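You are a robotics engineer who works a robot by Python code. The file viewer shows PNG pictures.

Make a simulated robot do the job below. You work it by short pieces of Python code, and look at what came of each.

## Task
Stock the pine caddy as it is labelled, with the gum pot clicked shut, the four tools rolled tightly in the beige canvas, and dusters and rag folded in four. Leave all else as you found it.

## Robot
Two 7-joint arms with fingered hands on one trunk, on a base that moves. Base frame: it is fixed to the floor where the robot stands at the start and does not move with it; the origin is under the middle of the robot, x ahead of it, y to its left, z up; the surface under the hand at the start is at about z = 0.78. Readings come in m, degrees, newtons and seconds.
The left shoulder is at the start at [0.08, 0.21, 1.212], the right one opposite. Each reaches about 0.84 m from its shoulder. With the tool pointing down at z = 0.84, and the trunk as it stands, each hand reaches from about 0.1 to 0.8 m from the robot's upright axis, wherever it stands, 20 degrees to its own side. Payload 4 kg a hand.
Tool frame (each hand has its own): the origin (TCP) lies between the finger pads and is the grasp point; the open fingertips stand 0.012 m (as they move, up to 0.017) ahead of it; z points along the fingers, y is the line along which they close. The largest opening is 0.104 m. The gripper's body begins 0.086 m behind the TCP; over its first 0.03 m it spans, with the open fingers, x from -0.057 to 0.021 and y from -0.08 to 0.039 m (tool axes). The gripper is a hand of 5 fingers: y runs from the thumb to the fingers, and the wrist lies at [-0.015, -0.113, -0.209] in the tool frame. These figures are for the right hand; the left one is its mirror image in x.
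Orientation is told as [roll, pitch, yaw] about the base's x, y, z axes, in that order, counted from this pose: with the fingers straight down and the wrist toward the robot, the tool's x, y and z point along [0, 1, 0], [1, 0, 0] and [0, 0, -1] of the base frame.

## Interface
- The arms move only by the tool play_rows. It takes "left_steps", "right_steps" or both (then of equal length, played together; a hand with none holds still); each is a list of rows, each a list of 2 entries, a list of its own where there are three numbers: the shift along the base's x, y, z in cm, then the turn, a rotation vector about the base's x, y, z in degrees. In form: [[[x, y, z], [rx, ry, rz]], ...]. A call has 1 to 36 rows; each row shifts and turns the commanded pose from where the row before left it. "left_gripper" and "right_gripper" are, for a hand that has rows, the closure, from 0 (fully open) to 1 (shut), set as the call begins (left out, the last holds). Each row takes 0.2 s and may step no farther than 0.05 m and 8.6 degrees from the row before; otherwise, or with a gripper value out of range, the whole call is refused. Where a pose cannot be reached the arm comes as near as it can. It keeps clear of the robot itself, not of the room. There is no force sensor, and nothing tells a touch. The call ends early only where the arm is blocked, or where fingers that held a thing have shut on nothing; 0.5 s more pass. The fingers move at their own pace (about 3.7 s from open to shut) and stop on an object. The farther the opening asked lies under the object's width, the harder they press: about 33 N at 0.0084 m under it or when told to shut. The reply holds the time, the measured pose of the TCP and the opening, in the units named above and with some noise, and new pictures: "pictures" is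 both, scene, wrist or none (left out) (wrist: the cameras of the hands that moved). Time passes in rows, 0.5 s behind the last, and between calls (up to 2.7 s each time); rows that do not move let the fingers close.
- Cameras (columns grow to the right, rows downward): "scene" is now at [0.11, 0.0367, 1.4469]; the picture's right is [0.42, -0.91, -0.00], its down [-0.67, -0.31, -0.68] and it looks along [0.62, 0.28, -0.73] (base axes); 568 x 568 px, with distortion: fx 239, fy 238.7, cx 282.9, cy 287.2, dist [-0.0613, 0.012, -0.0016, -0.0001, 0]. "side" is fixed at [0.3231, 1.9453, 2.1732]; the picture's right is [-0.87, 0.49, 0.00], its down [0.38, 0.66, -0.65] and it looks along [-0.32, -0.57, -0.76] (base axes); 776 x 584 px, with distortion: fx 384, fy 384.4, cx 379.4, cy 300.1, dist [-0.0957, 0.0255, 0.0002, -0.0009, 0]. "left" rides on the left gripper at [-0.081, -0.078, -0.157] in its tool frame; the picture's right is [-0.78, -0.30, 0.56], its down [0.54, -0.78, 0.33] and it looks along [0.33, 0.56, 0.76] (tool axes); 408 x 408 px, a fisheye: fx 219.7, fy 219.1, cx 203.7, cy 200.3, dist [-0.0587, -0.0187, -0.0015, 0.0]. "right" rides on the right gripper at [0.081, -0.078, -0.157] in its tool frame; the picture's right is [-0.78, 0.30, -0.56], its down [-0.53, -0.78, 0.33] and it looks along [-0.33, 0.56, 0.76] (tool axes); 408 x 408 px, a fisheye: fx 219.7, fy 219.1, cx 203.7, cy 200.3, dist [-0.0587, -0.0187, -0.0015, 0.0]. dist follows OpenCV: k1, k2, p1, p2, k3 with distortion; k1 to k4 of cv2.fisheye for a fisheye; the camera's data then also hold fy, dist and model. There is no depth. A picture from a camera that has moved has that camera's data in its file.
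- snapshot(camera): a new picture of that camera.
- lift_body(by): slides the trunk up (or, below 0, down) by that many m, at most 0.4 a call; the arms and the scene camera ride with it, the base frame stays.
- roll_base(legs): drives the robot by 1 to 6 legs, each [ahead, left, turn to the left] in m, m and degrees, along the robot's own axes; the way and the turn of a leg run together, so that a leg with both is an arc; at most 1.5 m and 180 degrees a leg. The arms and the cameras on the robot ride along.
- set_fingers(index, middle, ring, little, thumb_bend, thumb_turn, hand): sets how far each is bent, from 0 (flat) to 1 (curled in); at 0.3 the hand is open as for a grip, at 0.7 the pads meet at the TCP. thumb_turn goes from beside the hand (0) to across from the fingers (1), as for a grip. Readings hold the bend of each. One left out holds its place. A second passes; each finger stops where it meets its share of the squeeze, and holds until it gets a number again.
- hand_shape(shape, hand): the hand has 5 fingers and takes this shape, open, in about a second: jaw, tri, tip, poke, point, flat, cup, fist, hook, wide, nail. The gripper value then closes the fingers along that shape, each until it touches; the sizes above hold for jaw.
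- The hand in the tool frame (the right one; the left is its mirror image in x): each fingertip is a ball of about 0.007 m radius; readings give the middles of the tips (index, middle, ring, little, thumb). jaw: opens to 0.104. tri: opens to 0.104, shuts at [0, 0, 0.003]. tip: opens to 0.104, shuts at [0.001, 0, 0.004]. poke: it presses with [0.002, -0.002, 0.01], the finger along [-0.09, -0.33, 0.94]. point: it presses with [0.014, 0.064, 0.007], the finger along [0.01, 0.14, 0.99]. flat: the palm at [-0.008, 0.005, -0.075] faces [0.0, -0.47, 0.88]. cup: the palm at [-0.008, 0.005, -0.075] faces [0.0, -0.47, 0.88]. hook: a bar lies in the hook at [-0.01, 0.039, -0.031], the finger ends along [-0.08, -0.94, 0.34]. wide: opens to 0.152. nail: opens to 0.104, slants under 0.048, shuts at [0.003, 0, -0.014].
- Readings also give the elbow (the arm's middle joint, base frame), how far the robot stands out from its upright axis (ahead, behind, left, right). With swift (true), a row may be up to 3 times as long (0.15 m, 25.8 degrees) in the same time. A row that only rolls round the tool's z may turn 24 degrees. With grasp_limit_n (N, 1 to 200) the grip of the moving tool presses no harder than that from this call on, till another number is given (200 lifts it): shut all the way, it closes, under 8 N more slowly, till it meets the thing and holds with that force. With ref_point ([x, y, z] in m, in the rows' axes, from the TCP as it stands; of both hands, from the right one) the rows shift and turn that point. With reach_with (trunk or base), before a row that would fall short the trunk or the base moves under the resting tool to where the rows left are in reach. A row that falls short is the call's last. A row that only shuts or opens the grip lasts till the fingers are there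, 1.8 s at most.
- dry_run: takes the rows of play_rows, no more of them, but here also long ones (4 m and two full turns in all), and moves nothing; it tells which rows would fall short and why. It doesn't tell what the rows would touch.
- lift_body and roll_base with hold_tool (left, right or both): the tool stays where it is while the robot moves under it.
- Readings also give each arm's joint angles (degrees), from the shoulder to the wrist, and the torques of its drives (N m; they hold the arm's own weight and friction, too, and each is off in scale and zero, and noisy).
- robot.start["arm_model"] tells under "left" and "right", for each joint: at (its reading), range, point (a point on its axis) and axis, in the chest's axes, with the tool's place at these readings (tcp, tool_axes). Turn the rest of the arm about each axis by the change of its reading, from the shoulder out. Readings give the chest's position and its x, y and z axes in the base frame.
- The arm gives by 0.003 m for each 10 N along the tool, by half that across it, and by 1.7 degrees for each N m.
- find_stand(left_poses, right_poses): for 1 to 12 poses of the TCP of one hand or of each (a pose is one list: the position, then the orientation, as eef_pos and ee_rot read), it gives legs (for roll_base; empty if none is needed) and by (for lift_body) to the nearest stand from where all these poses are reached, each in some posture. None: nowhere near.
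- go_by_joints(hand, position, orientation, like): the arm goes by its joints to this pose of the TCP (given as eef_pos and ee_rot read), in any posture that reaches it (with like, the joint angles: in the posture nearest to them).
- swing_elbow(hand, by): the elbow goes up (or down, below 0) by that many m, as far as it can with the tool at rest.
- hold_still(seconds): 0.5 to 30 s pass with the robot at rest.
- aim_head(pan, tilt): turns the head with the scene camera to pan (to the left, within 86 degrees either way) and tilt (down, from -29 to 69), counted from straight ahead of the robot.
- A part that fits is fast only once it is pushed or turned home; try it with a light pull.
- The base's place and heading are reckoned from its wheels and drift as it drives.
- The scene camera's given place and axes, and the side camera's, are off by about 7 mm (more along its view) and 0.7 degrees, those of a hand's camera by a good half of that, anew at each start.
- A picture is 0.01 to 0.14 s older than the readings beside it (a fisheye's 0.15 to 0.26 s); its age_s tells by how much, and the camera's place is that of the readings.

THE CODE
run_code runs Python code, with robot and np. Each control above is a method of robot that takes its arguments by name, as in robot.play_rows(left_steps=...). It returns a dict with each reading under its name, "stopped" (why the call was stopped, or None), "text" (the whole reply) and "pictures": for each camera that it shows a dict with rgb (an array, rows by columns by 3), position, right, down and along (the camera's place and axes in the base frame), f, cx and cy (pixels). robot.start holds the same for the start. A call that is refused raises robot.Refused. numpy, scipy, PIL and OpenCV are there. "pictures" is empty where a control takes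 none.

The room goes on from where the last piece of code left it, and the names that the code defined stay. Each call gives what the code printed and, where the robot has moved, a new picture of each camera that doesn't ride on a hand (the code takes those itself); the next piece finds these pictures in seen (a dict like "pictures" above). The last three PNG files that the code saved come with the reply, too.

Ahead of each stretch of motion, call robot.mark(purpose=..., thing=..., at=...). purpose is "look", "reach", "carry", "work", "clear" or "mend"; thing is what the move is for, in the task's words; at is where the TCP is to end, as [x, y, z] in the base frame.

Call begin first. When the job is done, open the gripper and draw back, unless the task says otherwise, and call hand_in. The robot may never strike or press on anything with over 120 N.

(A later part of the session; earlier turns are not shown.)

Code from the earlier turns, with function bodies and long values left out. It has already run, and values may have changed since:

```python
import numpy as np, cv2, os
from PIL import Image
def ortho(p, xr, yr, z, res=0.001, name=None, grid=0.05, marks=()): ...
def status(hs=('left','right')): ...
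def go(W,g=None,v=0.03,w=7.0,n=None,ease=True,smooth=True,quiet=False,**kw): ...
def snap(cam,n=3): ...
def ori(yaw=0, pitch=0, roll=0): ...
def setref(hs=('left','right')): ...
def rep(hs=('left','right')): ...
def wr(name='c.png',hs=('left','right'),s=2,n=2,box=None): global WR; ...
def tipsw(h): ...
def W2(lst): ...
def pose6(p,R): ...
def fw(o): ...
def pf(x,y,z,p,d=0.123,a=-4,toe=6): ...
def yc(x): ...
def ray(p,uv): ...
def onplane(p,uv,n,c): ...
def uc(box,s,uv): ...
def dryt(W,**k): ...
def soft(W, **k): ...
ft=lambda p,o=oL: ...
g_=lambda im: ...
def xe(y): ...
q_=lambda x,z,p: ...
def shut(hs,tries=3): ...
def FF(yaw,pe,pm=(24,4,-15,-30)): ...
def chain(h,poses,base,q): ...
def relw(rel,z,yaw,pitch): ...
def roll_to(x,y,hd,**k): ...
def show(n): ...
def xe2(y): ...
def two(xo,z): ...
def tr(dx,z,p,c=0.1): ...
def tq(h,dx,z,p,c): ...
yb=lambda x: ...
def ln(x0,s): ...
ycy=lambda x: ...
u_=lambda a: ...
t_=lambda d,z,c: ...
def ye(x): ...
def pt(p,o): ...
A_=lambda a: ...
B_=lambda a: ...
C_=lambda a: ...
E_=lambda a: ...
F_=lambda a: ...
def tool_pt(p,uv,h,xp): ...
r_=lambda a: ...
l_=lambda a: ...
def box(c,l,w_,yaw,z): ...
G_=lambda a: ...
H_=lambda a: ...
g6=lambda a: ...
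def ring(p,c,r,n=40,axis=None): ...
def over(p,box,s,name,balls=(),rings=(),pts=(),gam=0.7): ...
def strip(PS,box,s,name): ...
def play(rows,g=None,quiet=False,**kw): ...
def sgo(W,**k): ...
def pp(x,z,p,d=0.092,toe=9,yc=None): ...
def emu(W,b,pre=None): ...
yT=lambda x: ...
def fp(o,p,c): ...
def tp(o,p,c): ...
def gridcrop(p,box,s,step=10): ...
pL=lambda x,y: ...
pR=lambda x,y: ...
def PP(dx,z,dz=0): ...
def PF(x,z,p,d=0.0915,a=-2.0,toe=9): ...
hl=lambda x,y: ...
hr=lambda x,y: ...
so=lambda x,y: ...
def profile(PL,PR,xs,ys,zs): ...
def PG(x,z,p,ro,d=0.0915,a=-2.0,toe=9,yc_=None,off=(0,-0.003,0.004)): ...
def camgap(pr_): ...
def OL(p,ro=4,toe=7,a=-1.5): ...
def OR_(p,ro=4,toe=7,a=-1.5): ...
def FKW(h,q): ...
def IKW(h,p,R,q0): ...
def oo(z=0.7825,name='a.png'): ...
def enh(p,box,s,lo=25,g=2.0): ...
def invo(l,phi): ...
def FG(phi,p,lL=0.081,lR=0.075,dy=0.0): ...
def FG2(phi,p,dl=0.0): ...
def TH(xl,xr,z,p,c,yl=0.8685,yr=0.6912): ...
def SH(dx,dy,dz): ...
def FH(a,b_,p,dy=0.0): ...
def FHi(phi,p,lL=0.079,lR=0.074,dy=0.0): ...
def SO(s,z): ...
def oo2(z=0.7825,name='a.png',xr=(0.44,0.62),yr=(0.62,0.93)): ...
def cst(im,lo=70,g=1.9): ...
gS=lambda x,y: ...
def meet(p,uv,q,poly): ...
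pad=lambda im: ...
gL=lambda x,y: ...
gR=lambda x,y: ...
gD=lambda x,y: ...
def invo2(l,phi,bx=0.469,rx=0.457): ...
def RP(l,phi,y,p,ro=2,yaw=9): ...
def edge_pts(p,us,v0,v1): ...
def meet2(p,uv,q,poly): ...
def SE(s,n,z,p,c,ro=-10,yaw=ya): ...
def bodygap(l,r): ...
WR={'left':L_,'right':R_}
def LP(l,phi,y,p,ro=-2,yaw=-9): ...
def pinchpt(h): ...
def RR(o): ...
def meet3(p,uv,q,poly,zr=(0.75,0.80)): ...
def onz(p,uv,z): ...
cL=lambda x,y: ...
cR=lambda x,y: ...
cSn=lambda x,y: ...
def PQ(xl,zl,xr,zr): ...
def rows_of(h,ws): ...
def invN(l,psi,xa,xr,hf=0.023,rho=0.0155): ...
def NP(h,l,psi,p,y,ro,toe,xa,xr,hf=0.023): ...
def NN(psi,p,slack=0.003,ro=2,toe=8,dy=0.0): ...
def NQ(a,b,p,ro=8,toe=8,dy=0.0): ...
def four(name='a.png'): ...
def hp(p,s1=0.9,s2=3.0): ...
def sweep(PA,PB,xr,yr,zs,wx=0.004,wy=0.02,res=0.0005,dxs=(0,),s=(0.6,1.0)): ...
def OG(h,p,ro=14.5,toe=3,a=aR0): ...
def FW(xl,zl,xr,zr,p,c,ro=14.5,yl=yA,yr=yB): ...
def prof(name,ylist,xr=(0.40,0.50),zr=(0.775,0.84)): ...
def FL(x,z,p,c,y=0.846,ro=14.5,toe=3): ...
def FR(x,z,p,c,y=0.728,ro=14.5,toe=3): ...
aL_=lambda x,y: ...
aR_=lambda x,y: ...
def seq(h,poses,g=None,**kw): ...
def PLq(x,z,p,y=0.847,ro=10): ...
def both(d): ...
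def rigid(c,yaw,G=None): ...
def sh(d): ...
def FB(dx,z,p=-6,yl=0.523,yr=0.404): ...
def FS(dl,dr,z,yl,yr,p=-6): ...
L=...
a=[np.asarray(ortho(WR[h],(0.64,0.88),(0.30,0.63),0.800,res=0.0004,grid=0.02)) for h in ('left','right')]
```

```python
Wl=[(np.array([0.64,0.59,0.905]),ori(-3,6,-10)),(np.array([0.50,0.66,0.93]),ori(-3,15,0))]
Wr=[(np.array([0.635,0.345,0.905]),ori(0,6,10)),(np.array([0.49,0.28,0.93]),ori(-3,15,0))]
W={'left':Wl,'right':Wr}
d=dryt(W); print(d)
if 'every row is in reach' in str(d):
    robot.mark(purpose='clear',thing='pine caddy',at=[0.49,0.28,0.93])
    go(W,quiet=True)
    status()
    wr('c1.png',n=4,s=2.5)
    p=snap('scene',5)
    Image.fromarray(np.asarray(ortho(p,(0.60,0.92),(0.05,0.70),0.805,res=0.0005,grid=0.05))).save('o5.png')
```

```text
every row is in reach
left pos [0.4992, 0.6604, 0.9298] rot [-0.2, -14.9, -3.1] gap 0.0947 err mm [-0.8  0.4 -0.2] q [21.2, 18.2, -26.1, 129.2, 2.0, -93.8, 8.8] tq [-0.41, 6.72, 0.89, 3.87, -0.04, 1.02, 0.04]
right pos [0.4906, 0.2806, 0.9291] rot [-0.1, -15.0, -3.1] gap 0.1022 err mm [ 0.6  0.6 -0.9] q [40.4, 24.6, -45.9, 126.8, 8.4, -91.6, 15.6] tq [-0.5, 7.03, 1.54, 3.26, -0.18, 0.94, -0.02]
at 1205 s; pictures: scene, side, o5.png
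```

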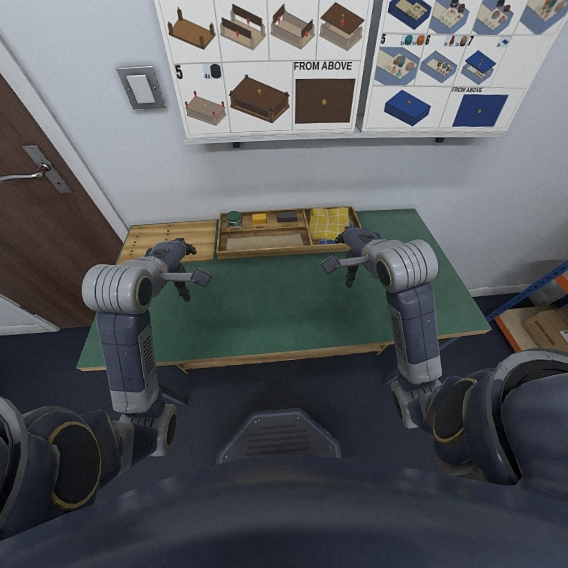

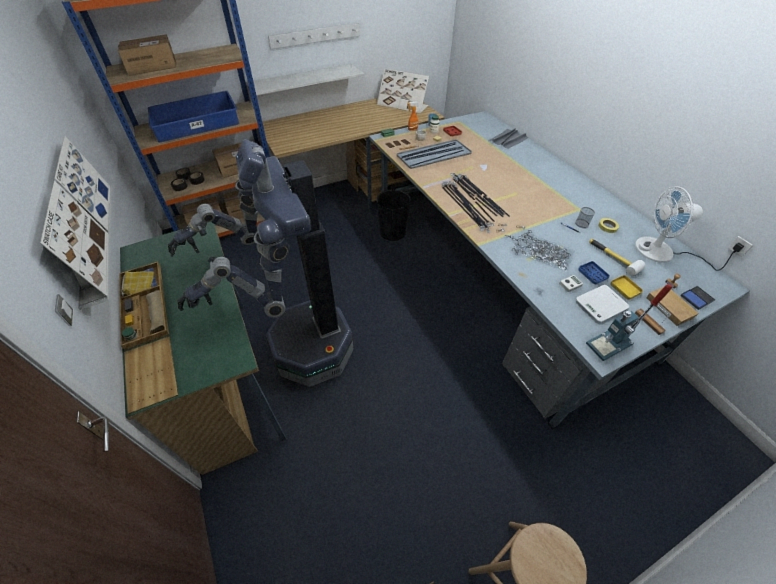

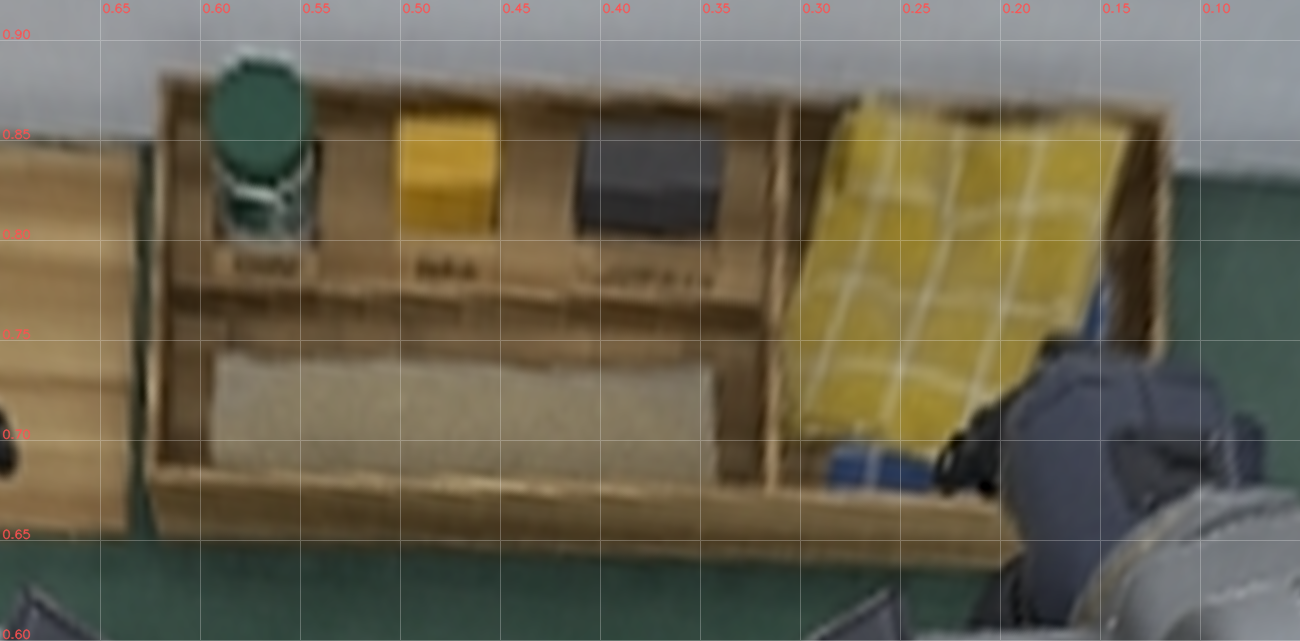

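View /workdir/runs/start0/c1.png

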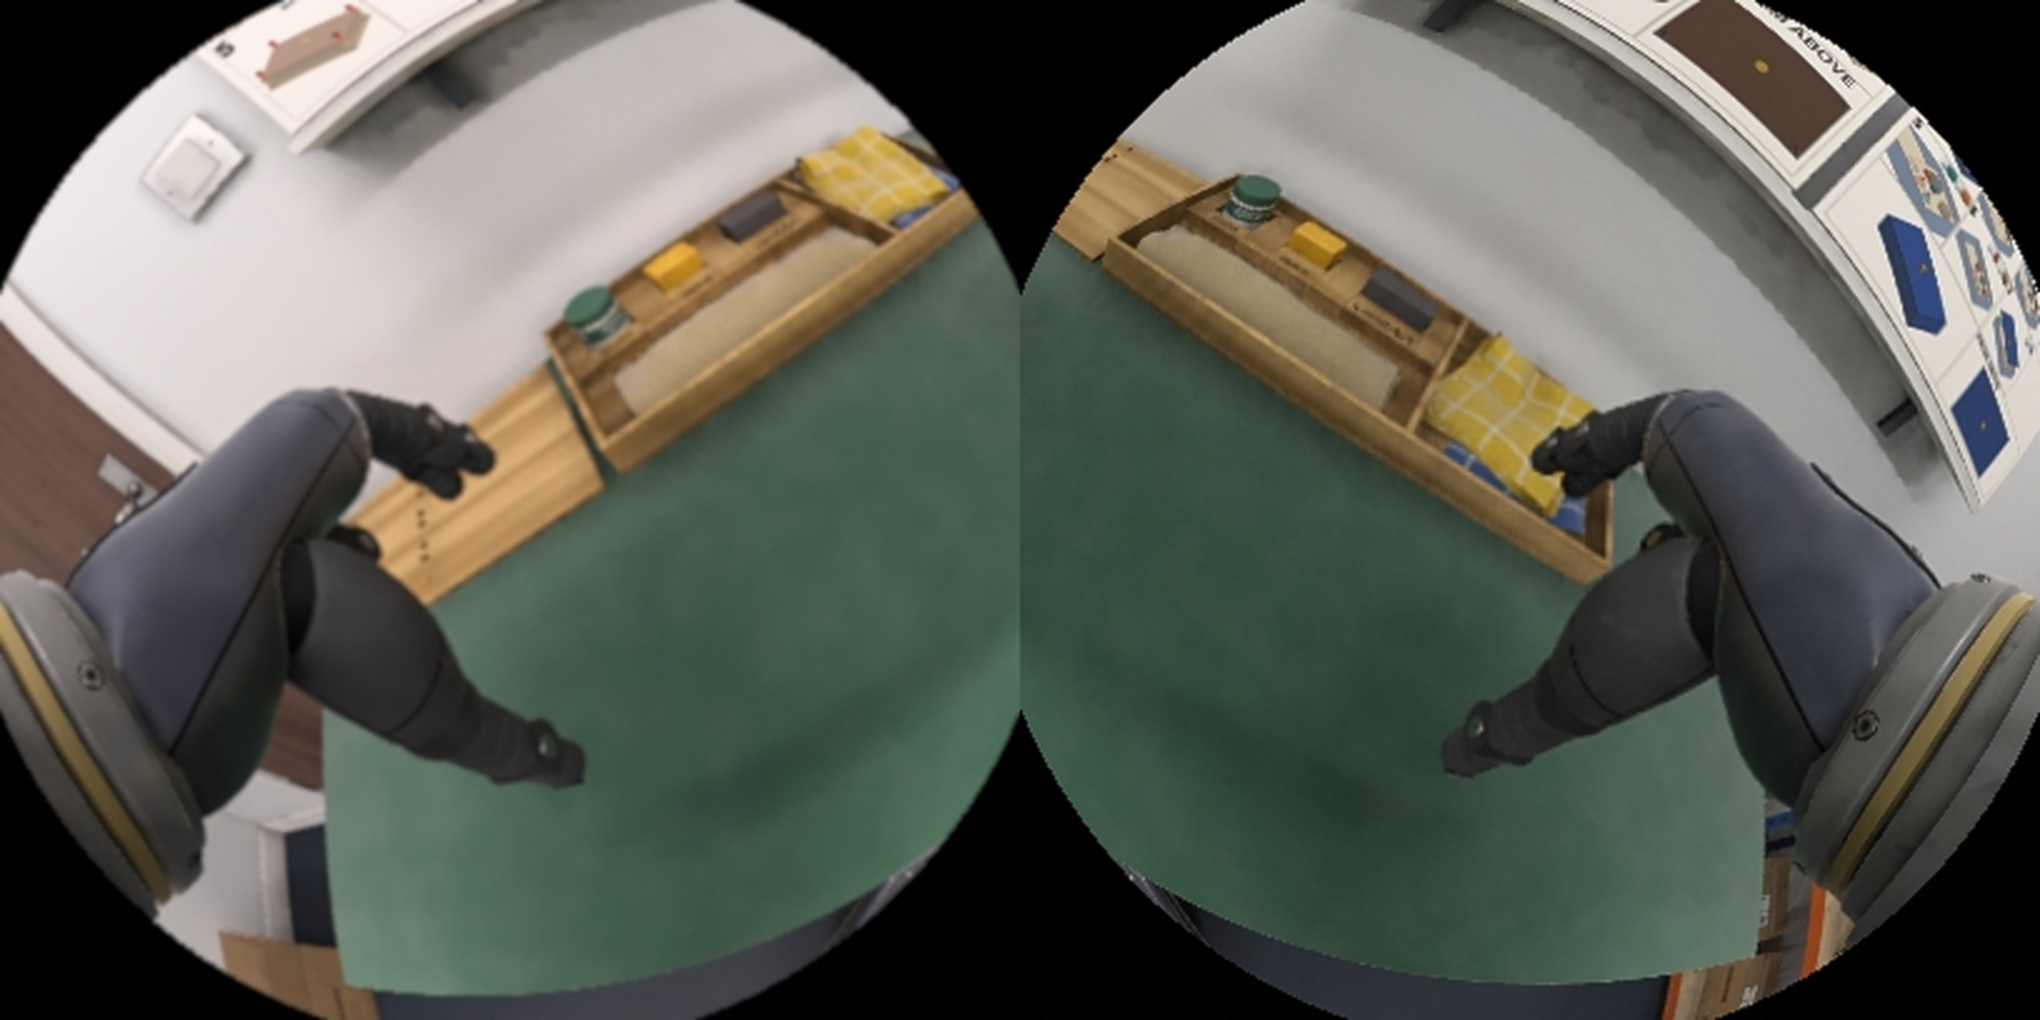

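```python
wr('c1.png',n=8,s=2.5)
a=[np.asarray(ortho(WR[h],(0.63,0.91),(0.08,0.36),0.815,res=0.0004,grid=0.05)) for h in ('left','right')]
Image.fromarray(np.hstack(a)).save('f1.png')
q=snap('side',8)
s0=np.asarray(robot.start['pictures']['side']['rgb'])
box=(100,215,290,440)
im=np.hstack([np.asarray(Image.fromarray(x).crop(box).resize((190*4,225*4),Image.LANCZOS)) for x in (s0,q['rgb'])])
Image.fromarray(im).save('f2.png')
Image.fromarray(np.hstack([s0,q['rgb']])).save('f3.png')
```

```text
at 1225 s; pictures: f1.png, f2.png, f3.png
```

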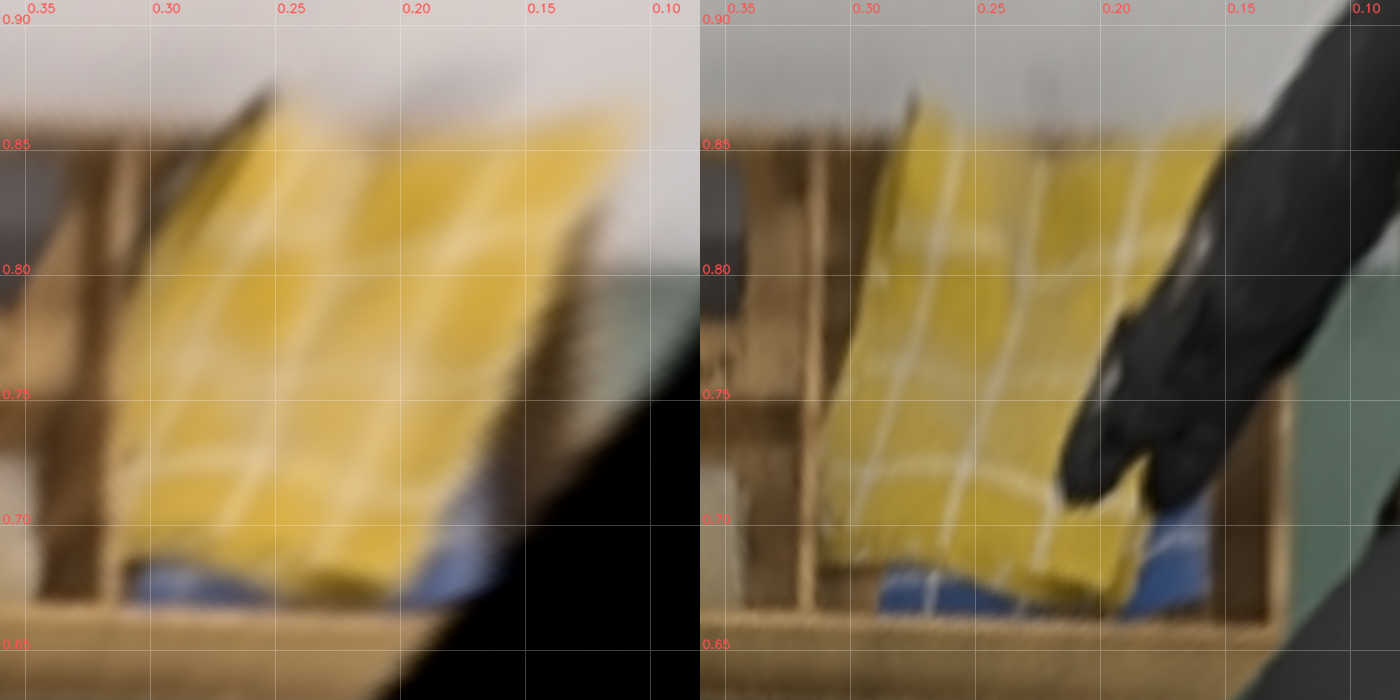

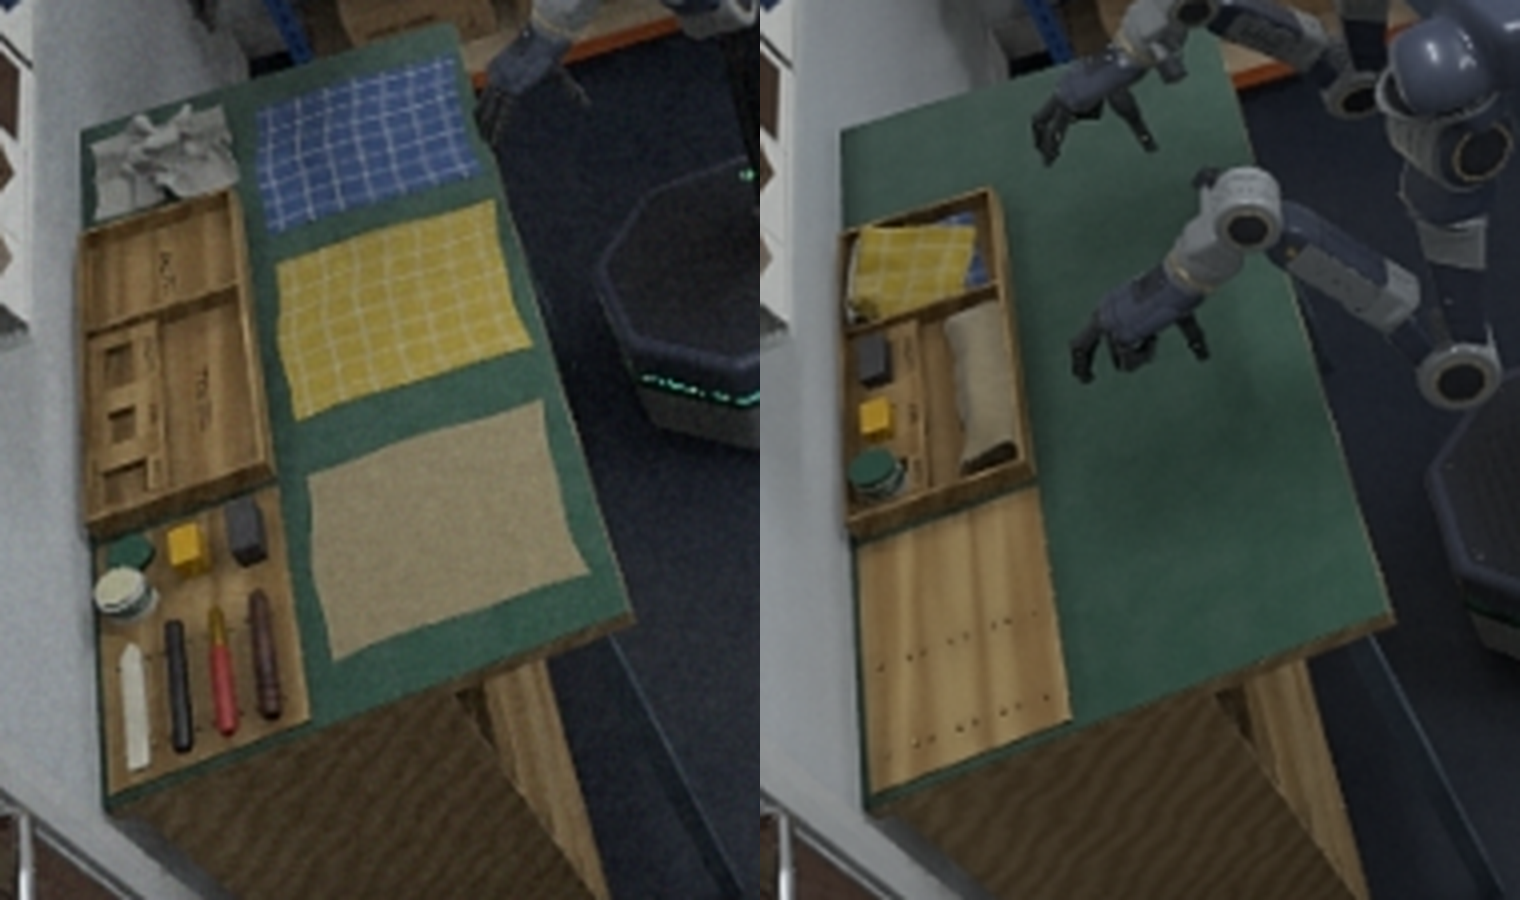

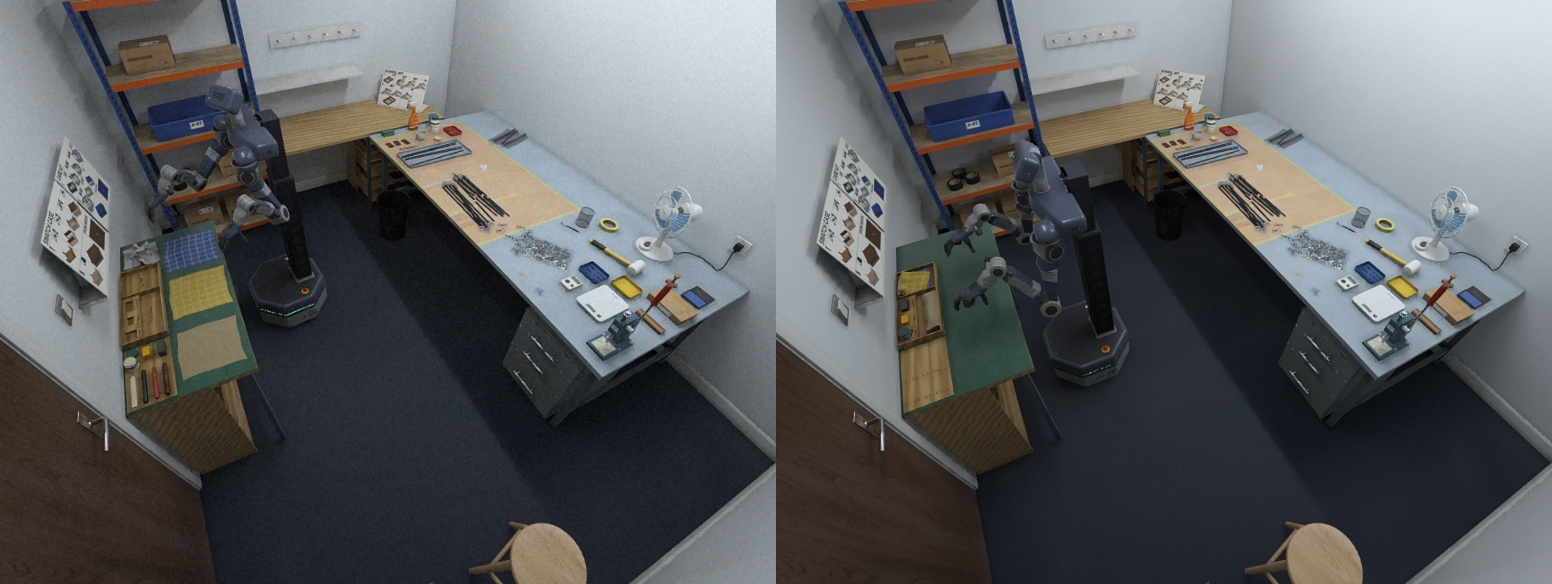

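Request:
hand_in()

```text
Handed in.
```

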